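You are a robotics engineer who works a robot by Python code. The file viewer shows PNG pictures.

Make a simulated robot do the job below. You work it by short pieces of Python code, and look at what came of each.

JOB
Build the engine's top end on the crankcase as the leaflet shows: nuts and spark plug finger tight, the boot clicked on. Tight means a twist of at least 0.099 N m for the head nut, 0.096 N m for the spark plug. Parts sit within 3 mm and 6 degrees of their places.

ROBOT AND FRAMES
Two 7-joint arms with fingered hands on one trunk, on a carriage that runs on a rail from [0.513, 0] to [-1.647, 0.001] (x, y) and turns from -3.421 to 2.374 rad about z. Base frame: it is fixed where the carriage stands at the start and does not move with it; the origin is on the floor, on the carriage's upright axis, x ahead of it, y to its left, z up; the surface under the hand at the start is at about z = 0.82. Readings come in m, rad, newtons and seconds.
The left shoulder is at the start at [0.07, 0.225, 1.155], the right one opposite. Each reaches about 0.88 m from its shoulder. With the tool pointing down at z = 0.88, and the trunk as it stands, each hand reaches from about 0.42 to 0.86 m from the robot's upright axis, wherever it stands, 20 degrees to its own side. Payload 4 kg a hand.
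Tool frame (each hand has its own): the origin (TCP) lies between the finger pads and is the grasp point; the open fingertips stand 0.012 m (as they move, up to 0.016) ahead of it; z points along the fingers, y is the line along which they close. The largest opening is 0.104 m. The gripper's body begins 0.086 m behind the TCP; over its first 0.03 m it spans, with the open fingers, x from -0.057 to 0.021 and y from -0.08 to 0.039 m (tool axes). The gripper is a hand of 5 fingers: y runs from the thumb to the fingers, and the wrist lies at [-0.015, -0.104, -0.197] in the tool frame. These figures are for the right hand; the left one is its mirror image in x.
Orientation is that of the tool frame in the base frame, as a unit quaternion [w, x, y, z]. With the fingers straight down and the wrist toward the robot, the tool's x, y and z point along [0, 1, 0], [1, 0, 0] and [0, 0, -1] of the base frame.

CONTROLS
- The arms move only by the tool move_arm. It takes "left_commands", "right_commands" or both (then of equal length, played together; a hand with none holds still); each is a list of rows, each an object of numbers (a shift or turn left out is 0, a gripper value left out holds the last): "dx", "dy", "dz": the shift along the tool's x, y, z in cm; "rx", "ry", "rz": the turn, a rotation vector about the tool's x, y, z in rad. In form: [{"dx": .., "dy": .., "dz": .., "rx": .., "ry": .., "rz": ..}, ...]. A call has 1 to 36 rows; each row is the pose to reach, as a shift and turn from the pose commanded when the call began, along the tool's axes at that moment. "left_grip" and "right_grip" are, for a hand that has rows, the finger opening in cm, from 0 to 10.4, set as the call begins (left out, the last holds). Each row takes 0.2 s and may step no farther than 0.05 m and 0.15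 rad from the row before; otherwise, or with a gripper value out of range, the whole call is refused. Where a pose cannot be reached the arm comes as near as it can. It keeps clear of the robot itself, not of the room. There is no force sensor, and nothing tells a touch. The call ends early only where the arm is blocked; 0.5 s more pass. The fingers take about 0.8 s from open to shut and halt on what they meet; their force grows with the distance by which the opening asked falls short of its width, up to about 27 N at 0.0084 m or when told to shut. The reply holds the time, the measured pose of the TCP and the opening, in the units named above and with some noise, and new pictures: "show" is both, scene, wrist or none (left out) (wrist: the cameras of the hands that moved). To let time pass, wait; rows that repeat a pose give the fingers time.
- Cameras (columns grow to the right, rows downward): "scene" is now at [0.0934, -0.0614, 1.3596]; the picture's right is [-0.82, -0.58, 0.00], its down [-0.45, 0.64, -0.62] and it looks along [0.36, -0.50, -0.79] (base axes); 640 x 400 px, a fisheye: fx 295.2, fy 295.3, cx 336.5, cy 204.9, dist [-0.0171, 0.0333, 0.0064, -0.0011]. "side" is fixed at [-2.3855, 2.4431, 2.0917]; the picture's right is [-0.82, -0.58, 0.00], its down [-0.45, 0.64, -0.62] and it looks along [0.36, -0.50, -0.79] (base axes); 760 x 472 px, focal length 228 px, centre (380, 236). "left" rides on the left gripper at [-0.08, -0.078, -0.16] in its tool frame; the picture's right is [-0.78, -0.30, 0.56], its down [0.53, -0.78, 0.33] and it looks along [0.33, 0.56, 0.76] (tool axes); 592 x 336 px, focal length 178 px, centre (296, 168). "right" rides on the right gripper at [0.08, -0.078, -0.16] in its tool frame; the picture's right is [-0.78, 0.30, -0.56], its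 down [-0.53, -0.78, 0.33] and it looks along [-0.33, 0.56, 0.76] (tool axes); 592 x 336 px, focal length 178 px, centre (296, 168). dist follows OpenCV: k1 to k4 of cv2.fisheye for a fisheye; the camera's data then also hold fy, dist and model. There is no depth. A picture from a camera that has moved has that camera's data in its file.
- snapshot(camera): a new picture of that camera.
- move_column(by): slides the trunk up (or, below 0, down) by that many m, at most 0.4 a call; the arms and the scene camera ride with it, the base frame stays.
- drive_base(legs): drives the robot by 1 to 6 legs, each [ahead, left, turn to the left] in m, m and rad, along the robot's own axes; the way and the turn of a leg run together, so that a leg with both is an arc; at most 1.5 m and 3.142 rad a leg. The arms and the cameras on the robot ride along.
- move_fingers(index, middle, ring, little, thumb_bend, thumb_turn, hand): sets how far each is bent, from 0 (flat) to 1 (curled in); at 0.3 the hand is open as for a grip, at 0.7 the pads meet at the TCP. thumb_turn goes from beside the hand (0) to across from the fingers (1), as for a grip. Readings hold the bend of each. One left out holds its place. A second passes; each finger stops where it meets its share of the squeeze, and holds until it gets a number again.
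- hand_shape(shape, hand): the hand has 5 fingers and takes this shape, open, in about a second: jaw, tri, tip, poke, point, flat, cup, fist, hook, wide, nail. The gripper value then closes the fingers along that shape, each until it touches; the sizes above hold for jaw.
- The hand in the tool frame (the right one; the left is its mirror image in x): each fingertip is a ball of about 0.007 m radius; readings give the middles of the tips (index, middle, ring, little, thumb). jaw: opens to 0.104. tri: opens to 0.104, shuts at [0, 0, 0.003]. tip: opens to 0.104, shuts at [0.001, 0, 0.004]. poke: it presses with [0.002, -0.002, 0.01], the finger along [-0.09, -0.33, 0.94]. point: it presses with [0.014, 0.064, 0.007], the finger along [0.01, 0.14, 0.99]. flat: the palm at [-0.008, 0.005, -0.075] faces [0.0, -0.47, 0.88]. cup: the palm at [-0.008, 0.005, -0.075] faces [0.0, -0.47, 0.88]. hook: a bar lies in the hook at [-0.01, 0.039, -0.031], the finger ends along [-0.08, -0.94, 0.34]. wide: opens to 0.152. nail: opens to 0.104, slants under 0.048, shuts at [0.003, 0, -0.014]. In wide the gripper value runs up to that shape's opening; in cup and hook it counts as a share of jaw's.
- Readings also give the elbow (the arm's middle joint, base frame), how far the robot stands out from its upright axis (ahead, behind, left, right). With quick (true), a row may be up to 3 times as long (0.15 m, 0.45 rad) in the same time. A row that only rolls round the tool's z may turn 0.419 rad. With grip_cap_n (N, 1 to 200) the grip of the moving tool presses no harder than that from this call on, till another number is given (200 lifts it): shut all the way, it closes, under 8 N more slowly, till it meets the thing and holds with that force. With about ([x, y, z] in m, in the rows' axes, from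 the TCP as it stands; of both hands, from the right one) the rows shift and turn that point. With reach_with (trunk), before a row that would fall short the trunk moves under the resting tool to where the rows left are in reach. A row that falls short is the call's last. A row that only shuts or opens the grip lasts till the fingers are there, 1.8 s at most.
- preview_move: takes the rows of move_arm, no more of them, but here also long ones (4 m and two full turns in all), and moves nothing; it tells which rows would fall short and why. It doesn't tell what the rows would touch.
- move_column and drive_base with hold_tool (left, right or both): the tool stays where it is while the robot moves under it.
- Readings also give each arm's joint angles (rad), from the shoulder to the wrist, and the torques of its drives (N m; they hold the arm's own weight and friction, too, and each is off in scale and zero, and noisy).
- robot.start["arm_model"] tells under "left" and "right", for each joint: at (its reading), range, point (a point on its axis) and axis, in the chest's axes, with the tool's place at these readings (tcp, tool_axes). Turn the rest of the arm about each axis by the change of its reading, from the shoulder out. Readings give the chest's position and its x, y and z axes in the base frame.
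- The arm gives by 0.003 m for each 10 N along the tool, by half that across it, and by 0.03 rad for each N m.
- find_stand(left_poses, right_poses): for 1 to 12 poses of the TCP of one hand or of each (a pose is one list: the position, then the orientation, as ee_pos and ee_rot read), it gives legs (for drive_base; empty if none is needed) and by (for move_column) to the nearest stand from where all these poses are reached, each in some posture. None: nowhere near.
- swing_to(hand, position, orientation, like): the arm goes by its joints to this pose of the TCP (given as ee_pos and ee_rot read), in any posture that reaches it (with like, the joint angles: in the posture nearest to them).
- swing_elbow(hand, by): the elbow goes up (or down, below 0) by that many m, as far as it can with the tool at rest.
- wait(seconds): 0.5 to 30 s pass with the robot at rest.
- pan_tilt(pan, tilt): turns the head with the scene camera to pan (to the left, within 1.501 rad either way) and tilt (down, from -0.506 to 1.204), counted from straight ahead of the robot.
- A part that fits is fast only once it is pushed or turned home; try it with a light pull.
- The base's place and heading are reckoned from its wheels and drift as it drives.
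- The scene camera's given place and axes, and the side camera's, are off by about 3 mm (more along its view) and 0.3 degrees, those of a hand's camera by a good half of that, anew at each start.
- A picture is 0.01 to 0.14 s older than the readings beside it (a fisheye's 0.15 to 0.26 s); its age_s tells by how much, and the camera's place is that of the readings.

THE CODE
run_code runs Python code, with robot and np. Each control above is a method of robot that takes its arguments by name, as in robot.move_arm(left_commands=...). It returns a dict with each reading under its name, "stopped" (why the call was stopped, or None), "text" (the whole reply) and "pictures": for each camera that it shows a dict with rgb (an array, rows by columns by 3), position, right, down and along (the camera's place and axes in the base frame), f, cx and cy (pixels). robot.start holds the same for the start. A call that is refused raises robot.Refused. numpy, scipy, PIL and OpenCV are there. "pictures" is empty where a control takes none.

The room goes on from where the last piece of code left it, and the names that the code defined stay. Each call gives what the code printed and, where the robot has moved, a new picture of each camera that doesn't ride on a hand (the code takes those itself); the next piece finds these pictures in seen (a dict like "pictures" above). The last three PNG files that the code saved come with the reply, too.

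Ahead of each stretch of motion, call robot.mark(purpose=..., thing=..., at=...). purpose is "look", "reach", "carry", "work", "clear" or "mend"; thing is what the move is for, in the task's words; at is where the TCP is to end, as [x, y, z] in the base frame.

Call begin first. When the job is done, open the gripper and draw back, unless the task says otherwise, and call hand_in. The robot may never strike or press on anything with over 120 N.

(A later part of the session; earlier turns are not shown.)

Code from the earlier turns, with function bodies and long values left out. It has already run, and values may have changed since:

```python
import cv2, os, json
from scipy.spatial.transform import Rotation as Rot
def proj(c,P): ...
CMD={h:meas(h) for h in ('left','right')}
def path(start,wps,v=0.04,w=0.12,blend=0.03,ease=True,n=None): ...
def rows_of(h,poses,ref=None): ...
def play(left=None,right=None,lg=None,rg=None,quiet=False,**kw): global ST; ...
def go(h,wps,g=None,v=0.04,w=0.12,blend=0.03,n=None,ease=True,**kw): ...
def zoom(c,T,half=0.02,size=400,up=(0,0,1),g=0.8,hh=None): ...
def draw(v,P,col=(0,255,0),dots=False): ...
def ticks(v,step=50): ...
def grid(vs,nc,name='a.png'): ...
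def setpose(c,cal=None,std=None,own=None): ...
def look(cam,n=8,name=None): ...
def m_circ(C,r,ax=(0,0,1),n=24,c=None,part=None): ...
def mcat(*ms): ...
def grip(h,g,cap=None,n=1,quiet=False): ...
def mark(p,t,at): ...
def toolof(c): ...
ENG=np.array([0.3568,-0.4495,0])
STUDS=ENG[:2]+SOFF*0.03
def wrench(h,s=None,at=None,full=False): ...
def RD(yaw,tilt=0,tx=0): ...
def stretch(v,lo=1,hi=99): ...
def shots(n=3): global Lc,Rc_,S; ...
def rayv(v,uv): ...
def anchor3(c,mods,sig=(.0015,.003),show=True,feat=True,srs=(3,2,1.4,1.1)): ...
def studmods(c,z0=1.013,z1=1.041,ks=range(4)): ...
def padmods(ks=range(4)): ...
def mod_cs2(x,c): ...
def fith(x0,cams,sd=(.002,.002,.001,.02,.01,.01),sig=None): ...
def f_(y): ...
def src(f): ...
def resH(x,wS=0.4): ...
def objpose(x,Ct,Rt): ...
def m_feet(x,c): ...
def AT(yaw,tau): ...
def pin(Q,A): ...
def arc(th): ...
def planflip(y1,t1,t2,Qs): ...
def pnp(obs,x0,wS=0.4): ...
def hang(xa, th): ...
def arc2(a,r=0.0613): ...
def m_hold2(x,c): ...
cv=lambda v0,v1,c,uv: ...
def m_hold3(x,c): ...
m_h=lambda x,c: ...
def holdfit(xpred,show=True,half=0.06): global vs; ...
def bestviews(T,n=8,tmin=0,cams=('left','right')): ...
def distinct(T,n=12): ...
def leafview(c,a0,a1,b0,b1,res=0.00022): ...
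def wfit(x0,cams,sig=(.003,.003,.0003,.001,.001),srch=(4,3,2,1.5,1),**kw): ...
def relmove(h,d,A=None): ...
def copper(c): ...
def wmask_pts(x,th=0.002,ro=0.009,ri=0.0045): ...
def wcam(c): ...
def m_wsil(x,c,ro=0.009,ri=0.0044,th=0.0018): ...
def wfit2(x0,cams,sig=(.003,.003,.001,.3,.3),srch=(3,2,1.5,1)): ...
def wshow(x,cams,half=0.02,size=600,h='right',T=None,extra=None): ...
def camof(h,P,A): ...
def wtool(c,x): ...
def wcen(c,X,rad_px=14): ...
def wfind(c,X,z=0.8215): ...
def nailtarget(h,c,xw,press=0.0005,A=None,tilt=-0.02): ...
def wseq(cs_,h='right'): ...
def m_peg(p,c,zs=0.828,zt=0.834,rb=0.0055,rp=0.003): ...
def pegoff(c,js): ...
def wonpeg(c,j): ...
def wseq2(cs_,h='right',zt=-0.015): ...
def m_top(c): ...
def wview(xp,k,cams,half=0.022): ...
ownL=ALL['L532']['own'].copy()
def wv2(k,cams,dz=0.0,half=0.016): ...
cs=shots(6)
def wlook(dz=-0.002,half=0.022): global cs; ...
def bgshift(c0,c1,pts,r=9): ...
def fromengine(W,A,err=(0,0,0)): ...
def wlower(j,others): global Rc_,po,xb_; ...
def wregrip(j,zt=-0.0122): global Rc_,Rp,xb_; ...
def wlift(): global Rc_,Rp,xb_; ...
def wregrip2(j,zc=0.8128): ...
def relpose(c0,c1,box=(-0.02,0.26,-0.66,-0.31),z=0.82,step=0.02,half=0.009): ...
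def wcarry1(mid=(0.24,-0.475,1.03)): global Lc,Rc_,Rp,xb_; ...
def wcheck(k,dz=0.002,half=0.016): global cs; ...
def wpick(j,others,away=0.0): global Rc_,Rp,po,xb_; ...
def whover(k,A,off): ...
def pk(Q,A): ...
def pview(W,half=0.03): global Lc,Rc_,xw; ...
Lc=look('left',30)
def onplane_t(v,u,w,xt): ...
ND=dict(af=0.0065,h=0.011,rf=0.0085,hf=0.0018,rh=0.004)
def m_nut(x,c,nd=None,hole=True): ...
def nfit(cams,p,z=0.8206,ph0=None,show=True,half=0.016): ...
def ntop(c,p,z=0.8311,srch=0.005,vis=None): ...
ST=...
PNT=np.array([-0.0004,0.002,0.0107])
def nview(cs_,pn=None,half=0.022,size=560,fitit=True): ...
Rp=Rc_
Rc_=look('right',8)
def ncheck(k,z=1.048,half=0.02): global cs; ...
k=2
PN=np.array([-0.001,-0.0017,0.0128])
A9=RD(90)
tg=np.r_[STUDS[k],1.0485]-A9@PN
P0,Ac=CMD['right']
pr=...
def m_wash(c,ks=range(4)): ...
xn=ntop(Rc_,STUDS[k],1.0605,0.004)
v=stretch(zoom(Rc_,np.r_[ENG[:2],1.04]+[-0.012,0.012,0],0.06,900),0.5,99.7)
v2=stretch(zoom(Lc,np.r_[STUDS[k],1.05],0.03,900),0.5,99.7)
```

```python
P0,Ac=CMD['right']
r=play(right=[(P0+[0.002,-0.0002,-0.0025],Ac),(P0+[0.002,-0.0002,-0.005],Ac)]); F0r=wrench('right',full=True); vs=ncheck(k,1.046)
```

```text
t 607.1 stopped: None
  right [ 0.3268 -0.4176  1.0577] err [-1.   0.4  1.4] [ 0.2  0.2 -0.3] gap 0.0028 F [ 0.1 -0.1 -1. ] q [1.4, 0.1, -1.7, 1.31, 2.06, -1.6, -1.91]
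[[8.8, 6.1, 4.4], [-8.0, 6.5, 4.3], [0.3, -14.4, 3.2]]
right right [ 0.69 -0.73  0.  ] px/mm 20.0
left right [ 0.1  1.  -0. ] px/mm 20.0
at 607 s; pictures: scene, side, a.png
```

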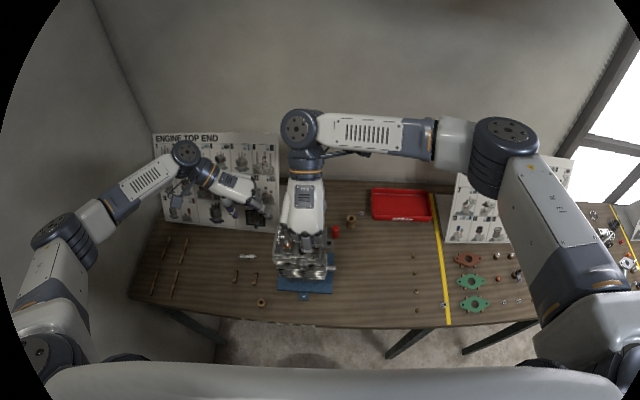

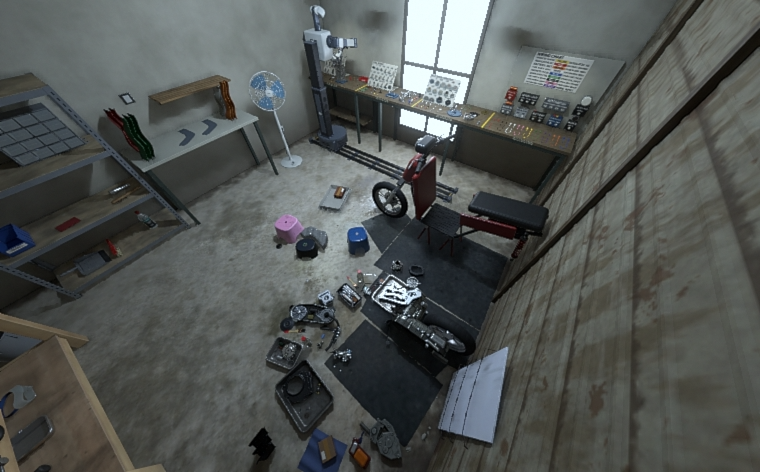

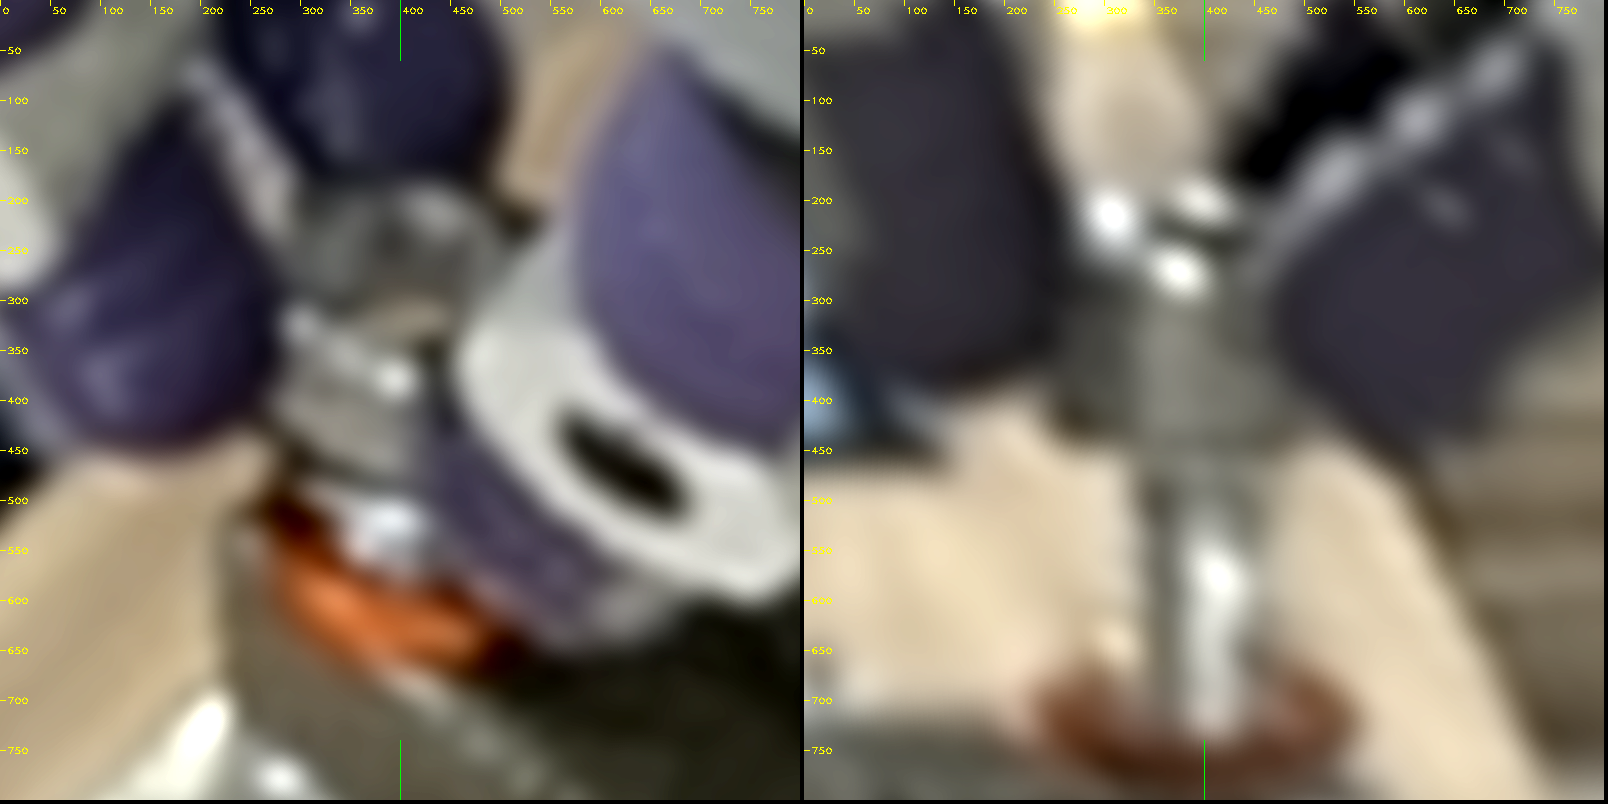

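```python
P0,Ac=CMD['right']
r=go('right',[(P0+[0,0,-0.003],Ac)],n=2); print((wrench('right',full=True)-F0r).round(2)); vs=ncheck(k,1.046)
```

```text
t 607.8 stopped: None
  right [ 0.3263 -0.4182  1.0548] err [-1.5 -0.2  1.5] [ 0.1  0.2 -0.2] gap 0.0028 F [-0.4  0.5 -1.2] q [1.4, 0.1, -1.7, 1.31, 2.05, -1.59, -1.91]
[ 0.65 -1.22 -0.76  0.48  0.22  0.1 ]
[[8.8, 6.1, 4.4], [-8.0, 6.5, 4.3], [0.3, -14.4, 3.2]]
right right [ 0.69 -0.72  0.  ] px/mm 20.0
left right [ 0.1  1.  -0. ] px/mm 20.0
at 608 s; pictures: scene, side, a.png
```

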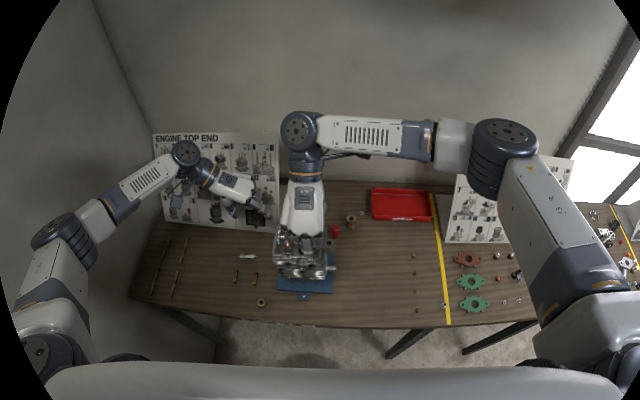

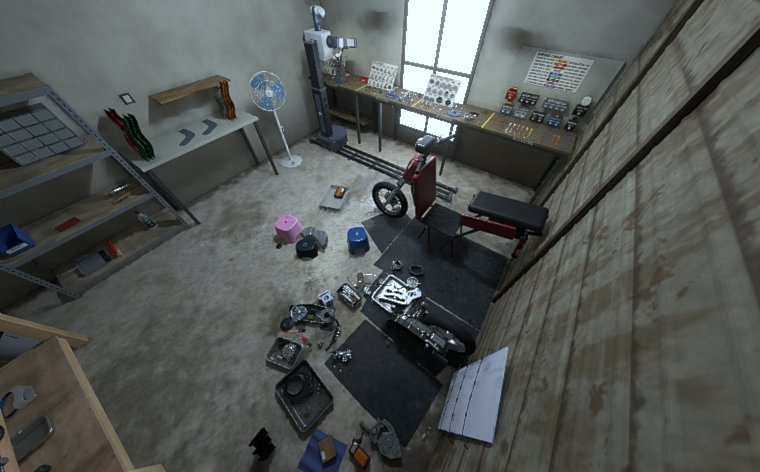

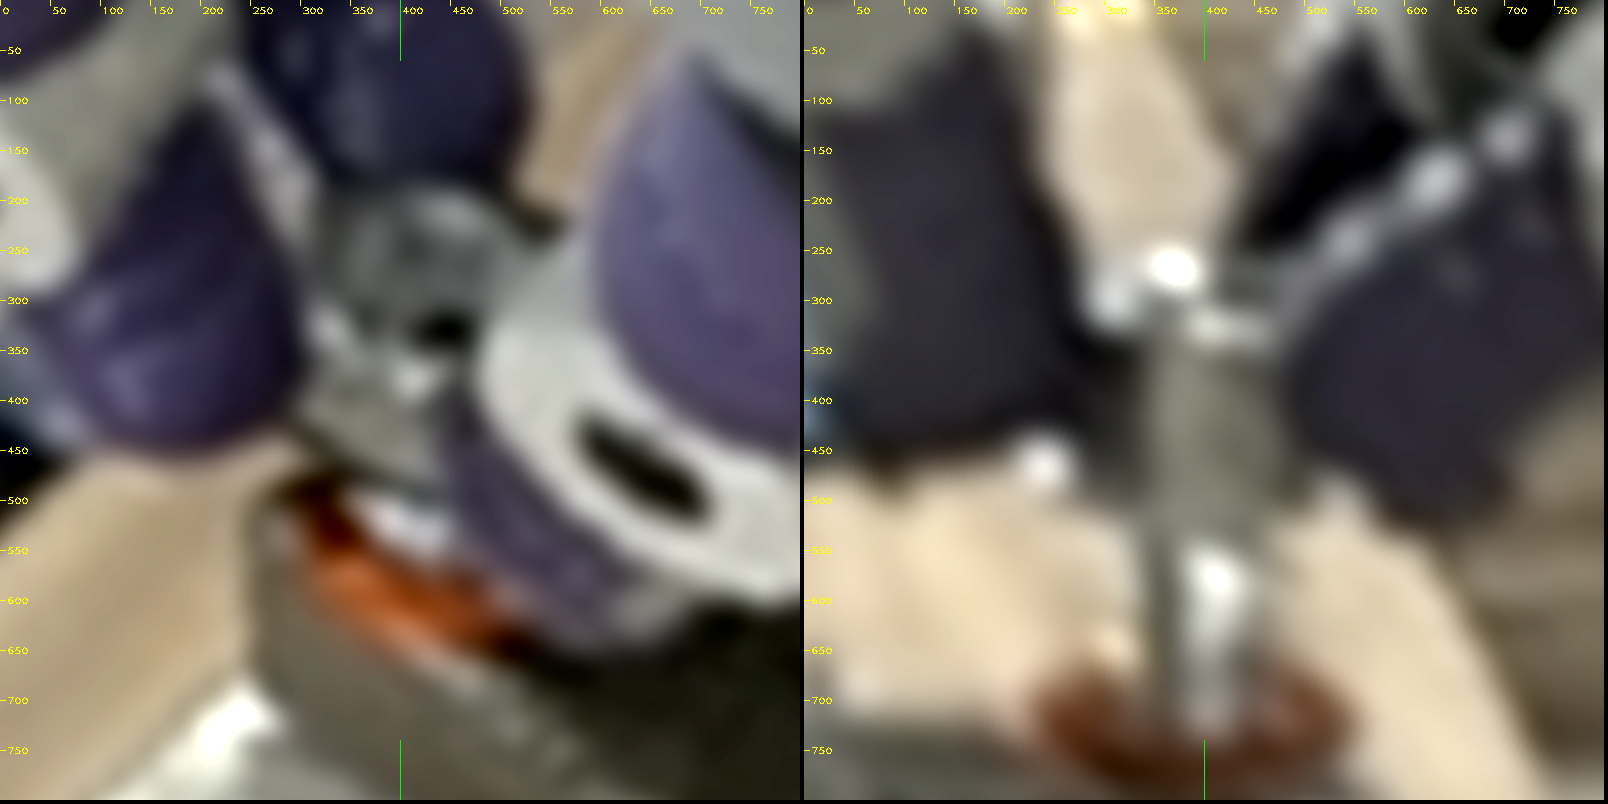

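```python
P0,Ac=CMD['right']
r=go('right',[(P0+[0,0,-0.003],Ac)],n=2); print((wrench('right',full=True)-F0r).round(2)); vs=ncheck(k,1.042)
```

```text
t 608.5 stopped: None
  right [ 0.3263 -0.4181  1.0499] err [-1.5 -0.1 -0.4] [ 0.1  0.2 -0.2] gap 0.0028 F [-0.5  0.3 -0.9] q [1.39, 0.1, -1.71, 1.31, 2.05, -1.59, -1.92]
[ 0.23 -0.62 -0.3   0.25  0.16  0.04]
[[8.8, 6.1, 4.4], [-8.0, 6.5, 4.3], [0.3, -14.4, 3.2]]
right right [ 0.69 -0.73  0.  ] px/mm 20.0
left right [ 0.1  1.  -0. ] px/mm 20.0
at 608 s; pictures: scene, side, a.png
```

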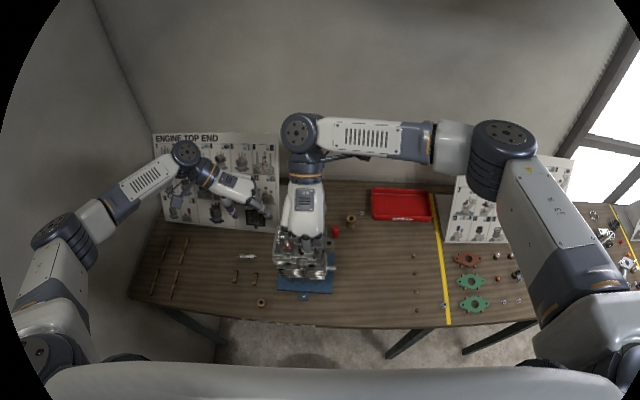

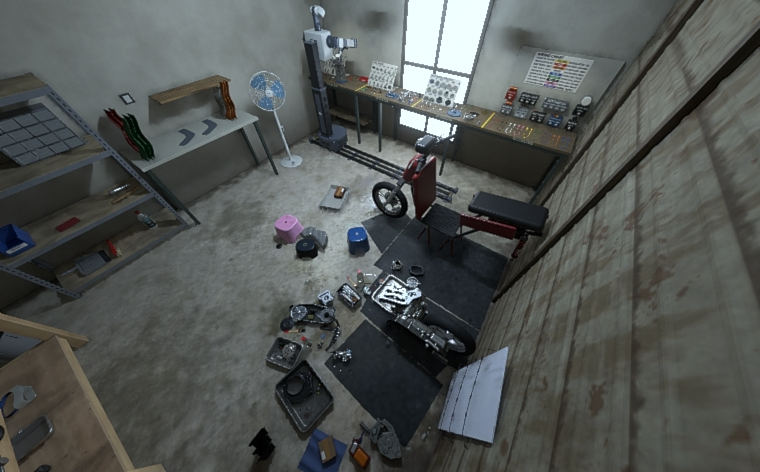

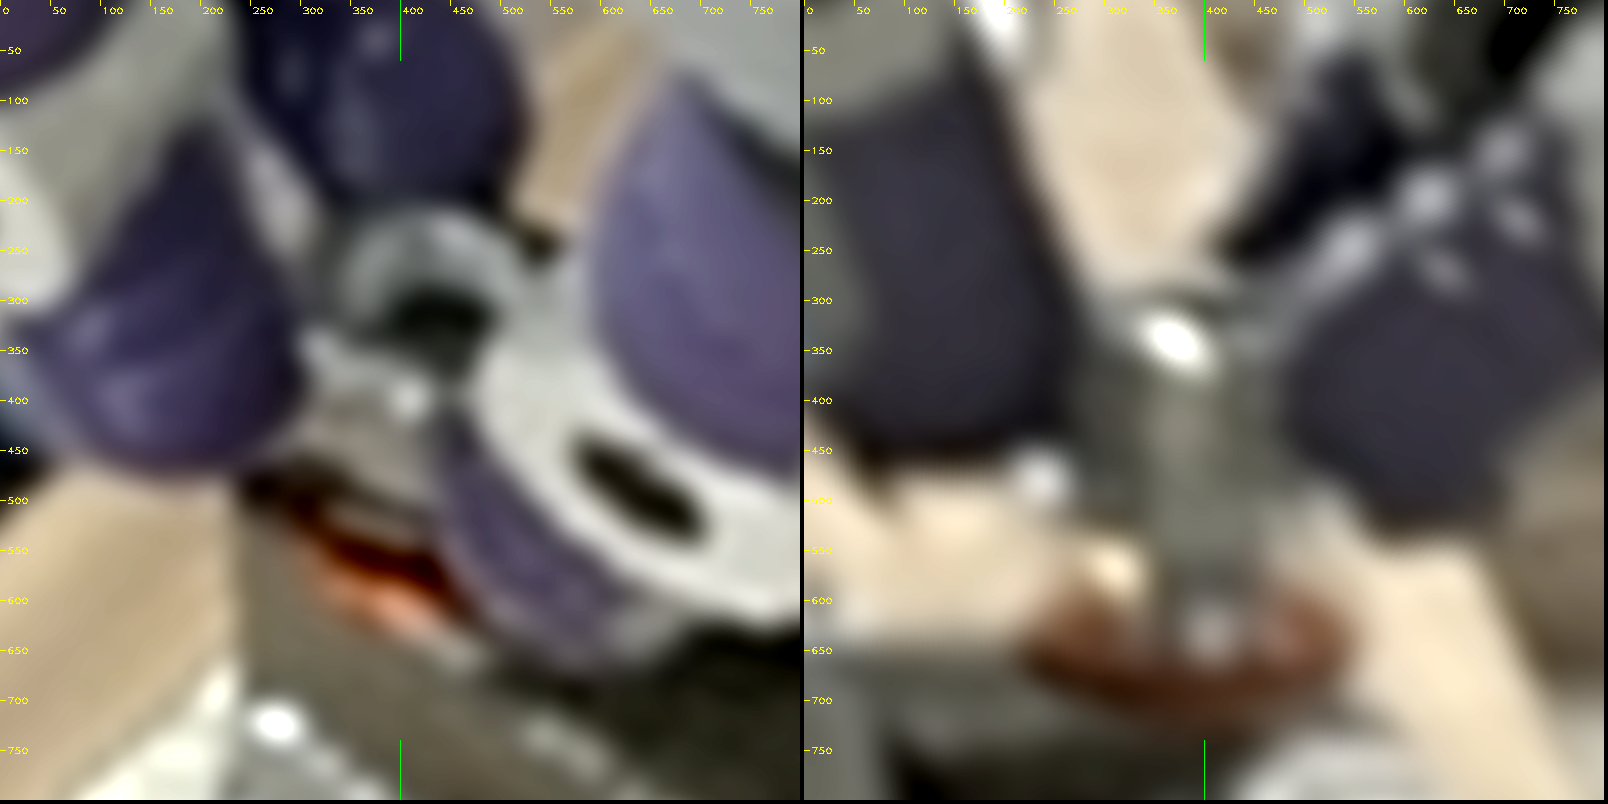

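```python
P0,Ac=CMD['right']
r=go('right',[(P0+[0,0,-0.003],Ac)],n=2); print((wrench('right',full=True)-F0r).round(2)); vs=ncheck(k,1.040)
```

```text
t 609.1 stopped: None
  right [ 0.326  -0.4185  1.0486] err [-1.8 -0.5  1.3] [ 0.1  0.1 -0.2] gap 0.0028 F [-0.5  0.3 -2.5] q [1.38, 0.09, -1.71, 1.3, 2.05, -1.59, -1.92]
[ 1.04 -1.66 -2.14  0.51  0.34  0.19]
[[9.0, 4.8, 3.5], [-8.0, 6.5, 4.3], [0.3, -14.4, 3.2]]
right right [ 0.69 -0.72  0.  ] px/mm 20.0
left right [ 0.1  1.  -0. ] px/mm 20.0
at 609 s; pictures: scene, side, a.png
```

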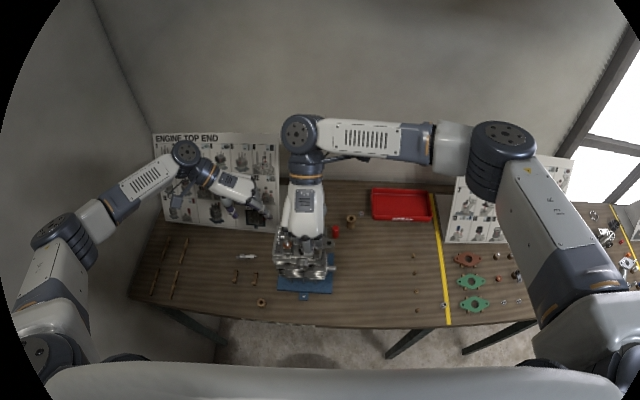

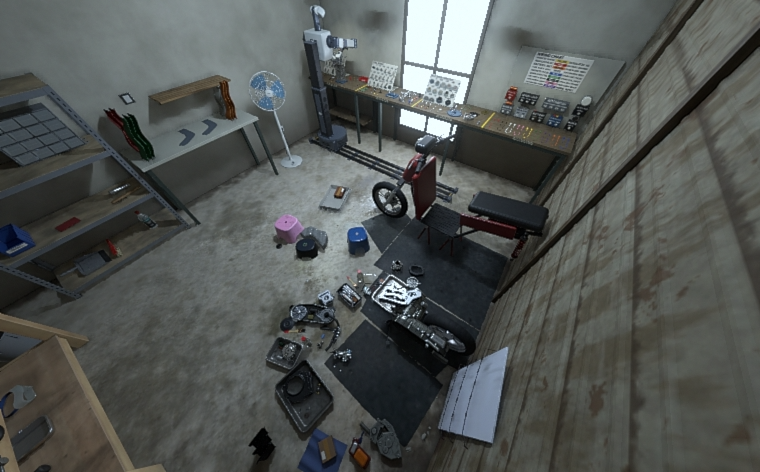

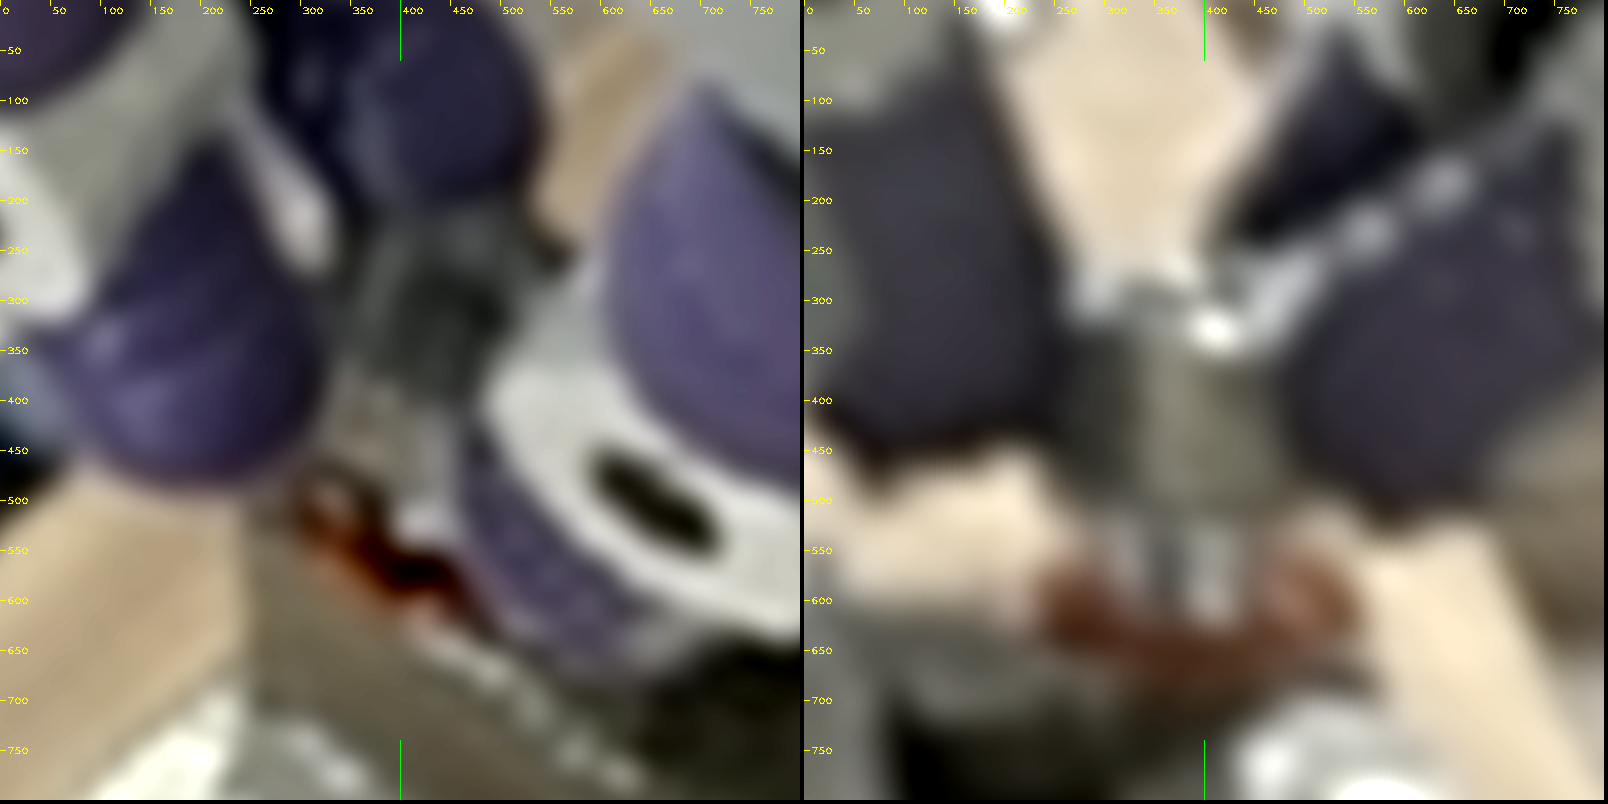

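```python
PN=np.array([-0.0006,-0.0021,0.0]); P0,Ac=CMD['right']; AX=P0+Ac@PN
def stroke(AX,y0,y1,z0,z1,step=8.5,pn=None):
    pn=PN if pn is None else pn
    n=int(np.ceil(abs(y1-y0)/step))+1; w=np.ones(n); w[0]=w[-1]=0.5; u=np.cumsum(w)/w.sum()
    return [(np.r_[AX[:2],z0+(z1-z0)*s]-RD(y0+(y1-y0)*s)@pn,RD(y0+(y1-y0)*s)) for s in u]
pr=stroke(AX,90,-90,AX[2],AX[2]-0.0006); print(len(pr))
mark('work','head nut',pr[-1][0])
r=play(right=pr); print(r["right joints allow a turn about the tool's z of"]); vs=ncheck(k,1.040)
```

```text
23
t 614.2 stopped: None
  right [ 0.3283 -0.4225  1.0479] err [-0.7 -0.3  1.2] [ 0.1 -0.1 -0.3] gap 0.0015 F [ 2.4 -2.3 -1.2] q [1.17, 0.23, -1.65, 2.03, 0.52, -1.76, 1.78]
[1.222, -4.538]
[[9.0, 4.8, 3.5], [-8.7, 4.7, 3.1], [0.3, -14.4, 3.2]]
right right [-0.69  0.73  0.  ] px/mm 20.0
left right [ 0.1  1.  -0. ] px/mm 20.0
at 614 s; pictures: scene, side, a.png
```

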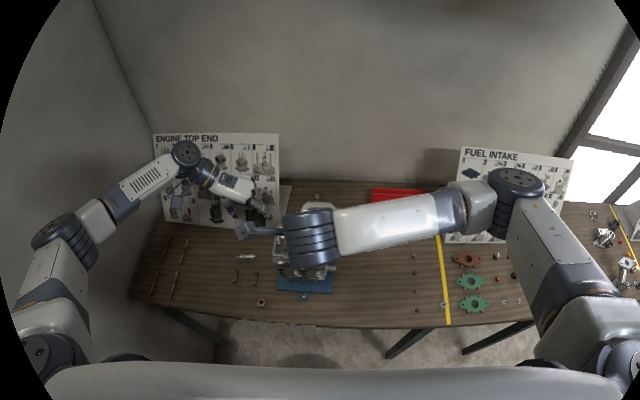

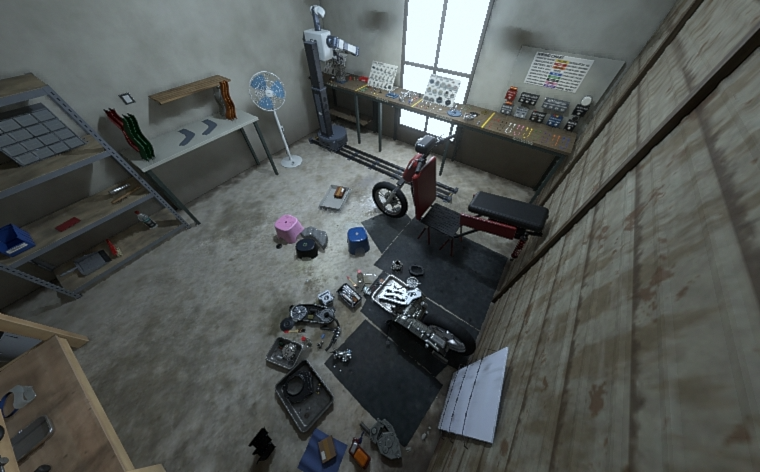

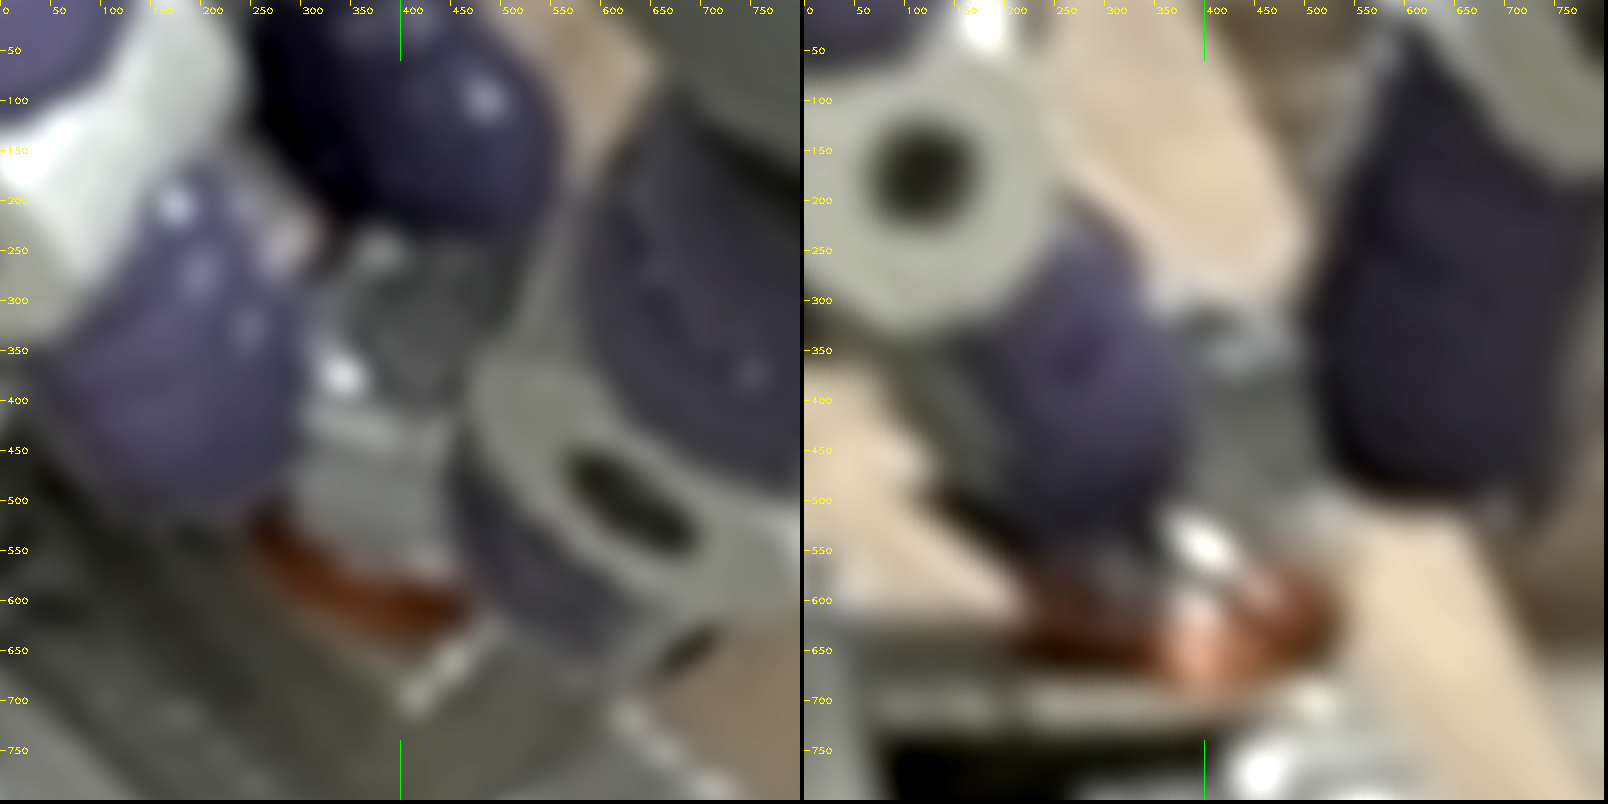

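```python
r=grip('right',2.6); print(wrench('right'))
def nside(k,cams,z=1.038,half=0.016):
    vs=[]
    for c in cams:
        v=stretch(zoom(c,np.r_[STUDS[k],z],half,800),0.5,99.7); ticks(v,50); vs.append(v)
        for zz in np.arange(1.030,1.0461,0.002):
            uv=proj(v,np.r_[STUDS[k],zz]); cv2.line(v['rgb'],(int(uv[0])-6,int(uv[1])),(int(uv[0])+6,int(uv[1])),(0,255,0),1); cv2.putText(v['rgb'],'%d'%round((zz-1)*1000),(int(uv[0])+8,int(uv[1])+4),cv2.FONT_HERSHEY_PLAIN,0.9,(0,255,0),1)
    grid(vs,len(vs),'a.png'); return vs
cs=shots(12); Lc['own']=ownL.copy(); setpose(Lc); anchor3(Rc_,m_top(Rc_)+m_wash(Rc_)); vs=nside(k,(Rc_,Lc))
```

```text
t 615.7 stopped: None
  right [ 0.3289 -0.4233  1.0475] err [-0.1 -1.1  0.8] [ 0.2 -0.1  0.1] gap 0.026 F [-0.4 -0.2 -0.3] q [1.17, 0.23, -1.65, 2.03, 0.52, -1.75, 1.78]
   tips [[0.0092, 0.0199, 0.004], [-0.0092, 0.0196, 0.0046], [-0.025, -0.0072, -0.056], [-0.0362, -0.0081, -0.0618], [-0.0003, -0.0207, 0.003]]
[-0.3729 -0.2111 -0.2633]
  anchor R703 3 209 [ 1.3  2.1 -1.9 -3.6  2.2 -4. ]
at 616 s; pictures: scene, side, a.png
```

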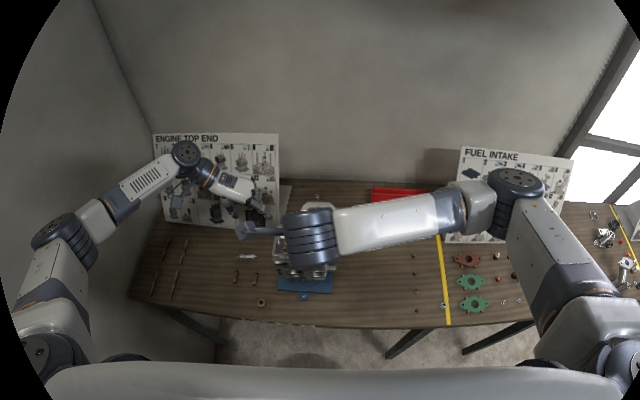

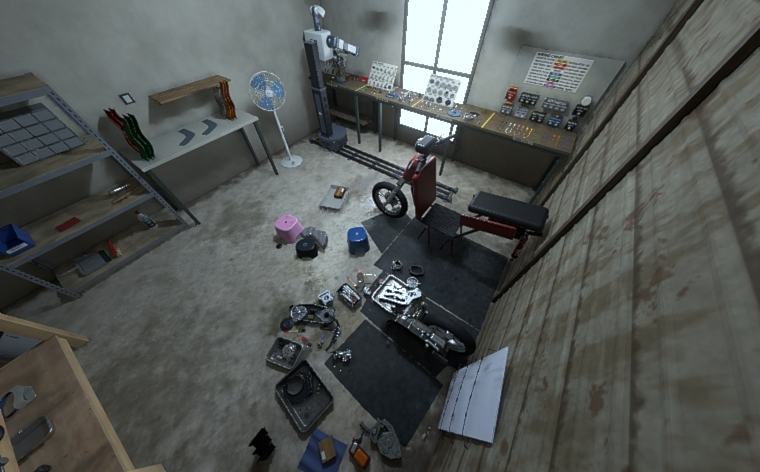

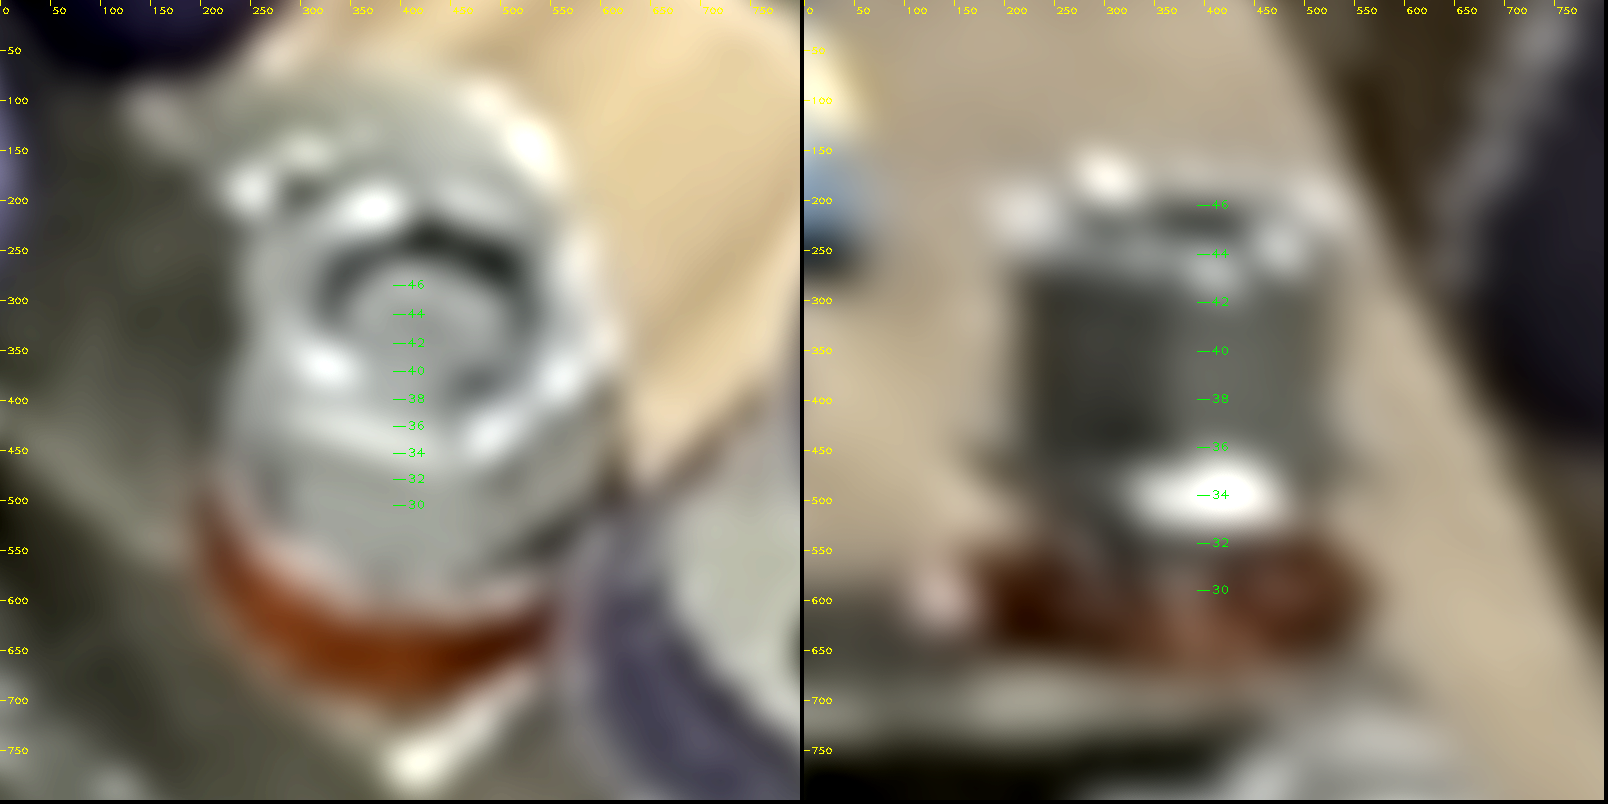

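```python
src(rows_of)
xn=ntop(Rc_,STUDS[k],1.0453,0.003); print((xn[:2]-STUDS[k])*1000,np.degrees(xn[3]))
AX=AX+[-0.00025,0.00025,0]; PN=np.array([-0.0003,0,0])
def rollrows(P0,y0,P1,y1,step,lift=0.0,pre=0):
    n=int(np.ceil(abs(y1-y0)/step))+1; w=np.ones(n); w[0]=w[-1]=0.5; u=np.cumsum(w)/w.sum()
    return [(P0,RD(y0))]*pre+[(P0+(P1-P0)*s+[0,0,lift*min(1,4*s,4*(1-s))],RD(y0+(y1-y0)*s)) for s in u]
P0,Ac=CMD['right']; P1=np.r_[AX[:2],P0[2]+0.0005]-RD(150)@PN
pr=rollrows(P0,-90,P1,150,23.5); print(len(pr)); rows=rows_of('right',pr); print(rows[:3],rows[-1])
print(robot.preview_move(right_commands=rows)['text'][:600])
```

```text
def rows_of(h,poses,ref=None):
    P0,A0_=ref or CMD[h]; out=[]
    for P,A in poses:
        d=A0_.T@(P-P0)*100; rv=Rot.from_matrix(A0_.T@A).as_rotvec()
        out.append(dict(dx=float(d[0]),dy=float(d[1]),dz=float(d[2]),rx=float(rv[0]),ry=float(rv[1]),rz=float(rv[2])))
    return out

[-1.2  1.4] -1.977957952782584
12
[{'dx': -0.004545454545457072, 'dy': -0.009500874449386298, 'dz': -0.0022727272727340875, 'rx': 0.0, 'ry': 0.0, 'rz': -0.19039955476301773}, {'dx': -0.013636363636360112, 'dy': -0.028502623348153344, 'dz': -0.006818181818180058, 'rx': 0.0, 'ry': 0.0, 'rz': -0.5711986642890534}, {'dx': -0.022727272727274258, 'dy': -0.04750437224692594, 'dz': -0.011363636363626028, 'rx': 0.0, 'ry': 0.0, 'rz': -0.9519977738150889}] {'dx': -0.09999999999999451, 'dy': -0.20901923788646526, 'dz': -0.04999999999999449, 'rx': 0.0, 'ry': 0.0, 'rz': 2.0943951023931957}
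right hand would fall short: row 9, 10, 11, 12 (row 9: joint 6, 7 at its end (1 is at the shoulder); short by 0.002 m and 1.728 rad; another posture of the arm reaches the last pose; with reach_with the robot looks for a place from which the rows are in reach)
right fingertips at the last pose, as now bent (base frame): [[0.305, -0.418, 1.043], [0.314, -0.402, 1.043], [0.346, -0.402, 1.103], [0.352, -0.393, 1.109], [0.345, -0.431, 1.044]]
at 616 s; pictures: scene, side
```

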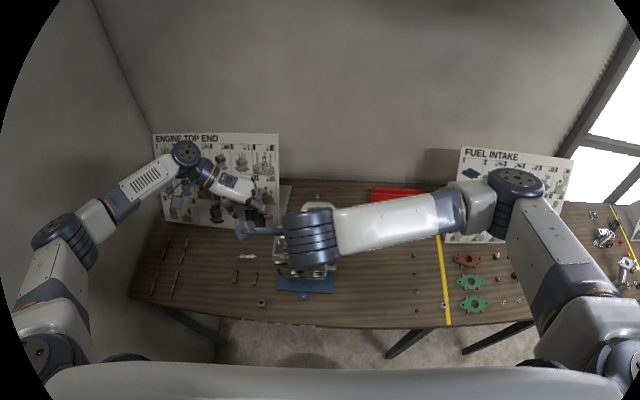

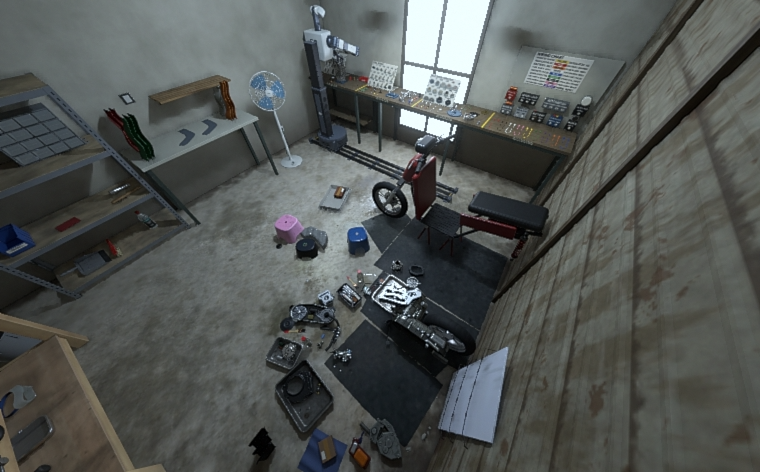

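```python
def rows_of(h,poses,ref=None):
    P0,A0_=ref or CMD[h]; out=[]; prev=np.zeros(3)
    for P,A in poses:
        d=A0_.T@(P-P0)*100; rv=Rot.from_matrix(A0_.T@A).as_rotvec(); n_=np.linalg.norm(rv)
        if n_>1e-6:
            alt=rv-2*np.pi*rv/n_
            if np.linalg.norm(alt-prev)<np.linalg.norm(rv-prev): rv=alt
        prev=rv
        out.append(dict(dx=float(d[0]),dy=float(d[1]),dz=float(d[2]),rx=float(rv[0]),ry=float(rv[1]),rz=float(rv[2])))
    return out
rows=rows_of('right',pr); print([round(r_['rz'],2) for r_ in rows])
print(robot.preview_move(right_commands=rows)['text'][:600])
```

```text
[-0.19, -0.57, -0.95, -1.33, -1.71, -2.09, -2.48, -2.86, -3.24, -3.62, -4.0, -4.19]
every row is in reach
right fingertips at the last pose, as now bent (base frame): [[0.305, -0.418, 1.043], [0.314, -0.402, 1.043], [0.346, -0.402, 1.103], [0.352, -0.393, 1.109], [0.345, -0.431, 1.044]]
at 616 s; pictures: scene, side
```

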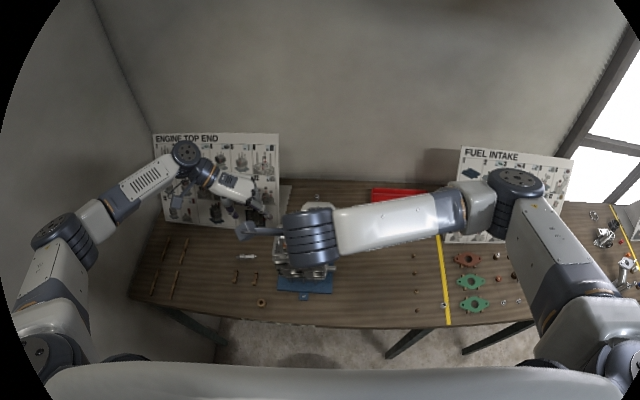

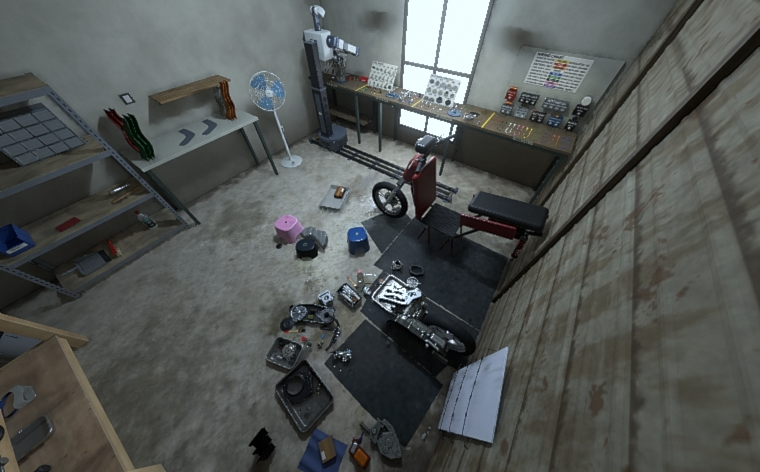

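```python
mark('work','head nut',P1)
try:
    r=play(right=pr)
except robot.Refused as e:
    print('refused',e)
cs=shots(8); Lc['own']=ownL.copy(); setpose(Lc); P,A=toolof(Rc_); xn=ntop(Rc_,P[:2],1.0453,0.004); print((A.T@(xn[:3]-P)*1000).round(1),np.degrees(xn[3])); vs=nside(k,(Rc_,Lc),1.04,0.028)
```

```text
t 619.0 stopped: None
  right [ 0.3287 -0.4207  1.047 ] err [ 0.7 -0.6 -0.2] [0.1 0.2 0.1] gap 0.0261 F [-0.4 -0.2 -1.5] q [1.4, -0.12, -1.76, 1.28, 1.71, -1.96, -2.71]
[-1.2  1.8 12.5] -7.312562644925307
at 619 s; pictures: scene, side, a.png
```

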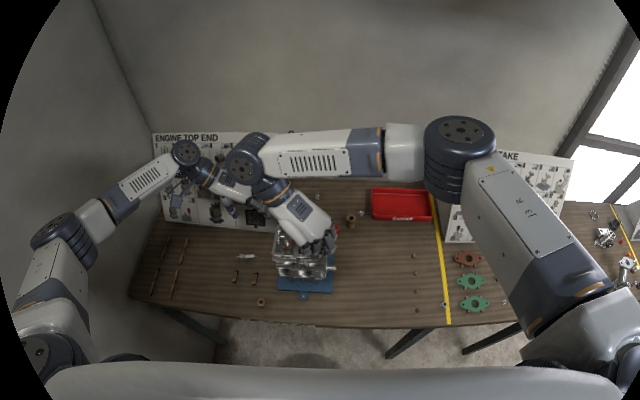

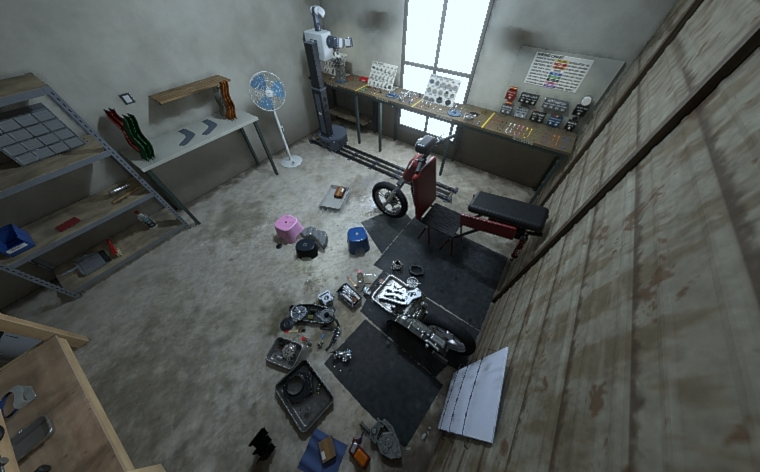

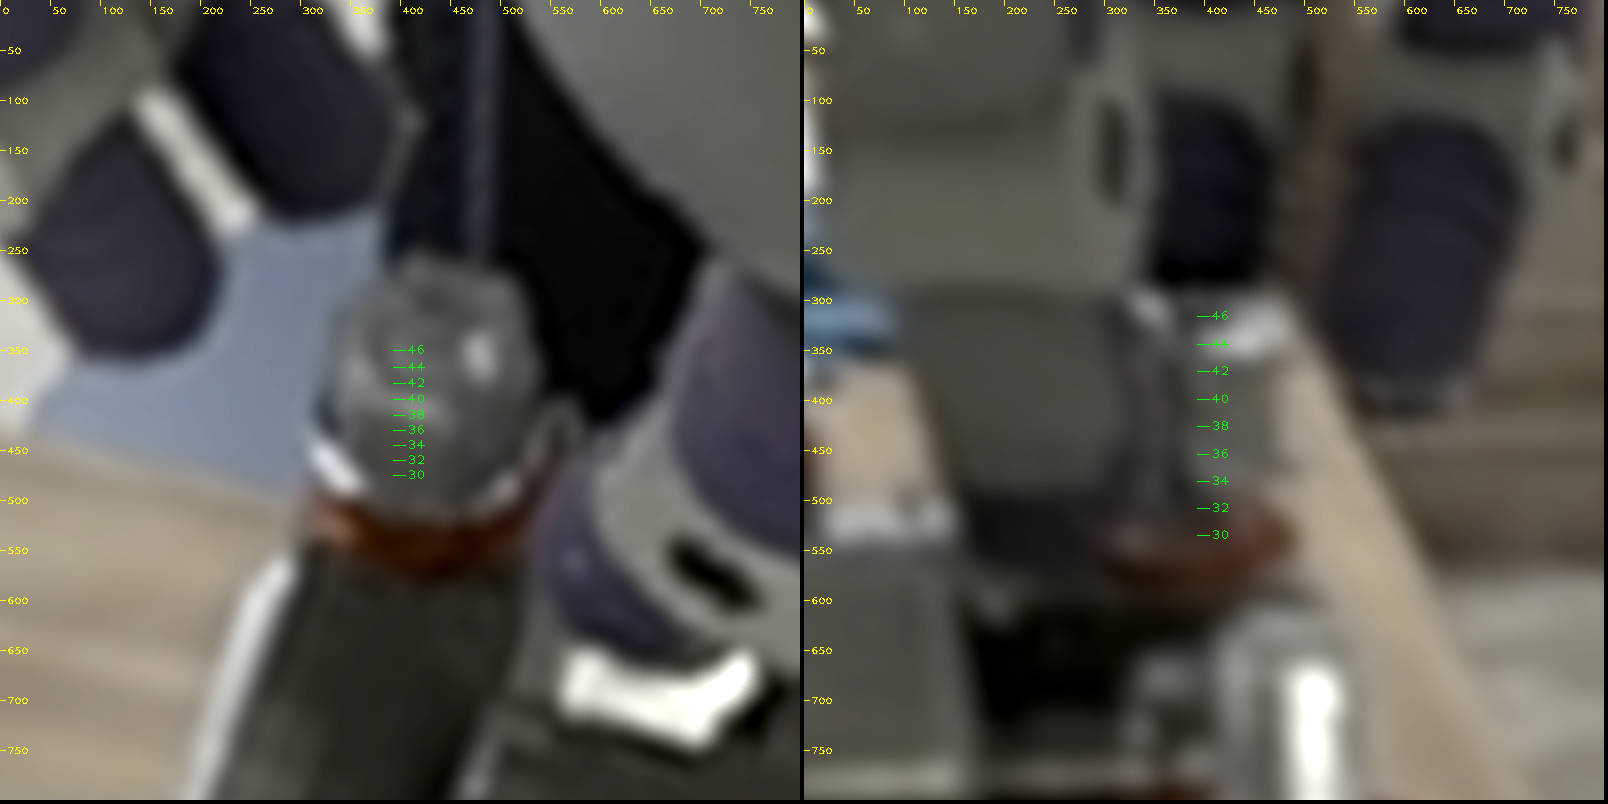

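```python
PN=np.array([-0.0006,0.0005,0])
def cw(y0,y1,z1,cap=10,step=17,pre=2):
    P0,Ac=CMD['right']; n=int(np.ceil(abs(y1-y0)/step))+1; w=np.ones(n); w[0]=w[-1]=0.5; u=np.cumsum(w)/w.sum()
    z0=P0[2]; pr=[(np.r_[AX[:2],z0]-RD(y0)@PN,RD(y0))]*pre+[(np.r_[AX[:2],z0+(z1-z0)*s]-RD(y0+(y1-y0)*s)@PN,RD(y0+(y1-y0)*s)) for s in u]
    mark('work','head nut',pr[-1][0]); r=play(right=pr,rg=0,grip_cap_n=cap)
    print('   tips',(np.array(r['right_fingertips'])[[0,1,4]]*1000).round(1).tolist(),'W',wrench('right',full=True).round(2)); return r
r=cw(150,-90,CMD['right'][0][2]-0.0008)
r=grip('right',2.4,quiet=True)
cs=shots(12); Lc['own']=ownL.copy(); setpose(Lc); anchor3(Rc_,m_top(Rc_)+m_wash(Rc_)); vs=nside(k,(Rc_,Lc))
```

```text
t 623.8 stopped: None
  right [ 0.3287 -0.4197  1.0466] err [-0.  -0.4  0.2] [ 0.1  0.1 -0. ] gap 0.0047 F [-1.1 -0.   0.9] q [0.97, 0.23, -1.48, 2.04, 0.36, -1.85, 1.6]
   tips [[9.0, 7.3, 2.3], [-9.0, 8.0, 3.4], [0.1, -11.4, 3.0]] W [-0.86 -0.31  1.25  0.18  0.04 -0.08]
  anchor R711 12 209 [ 0.4  0.4  0.   4.7 -0.6 -0.4]
at 625 s; pictures: scene, side, a.png
```

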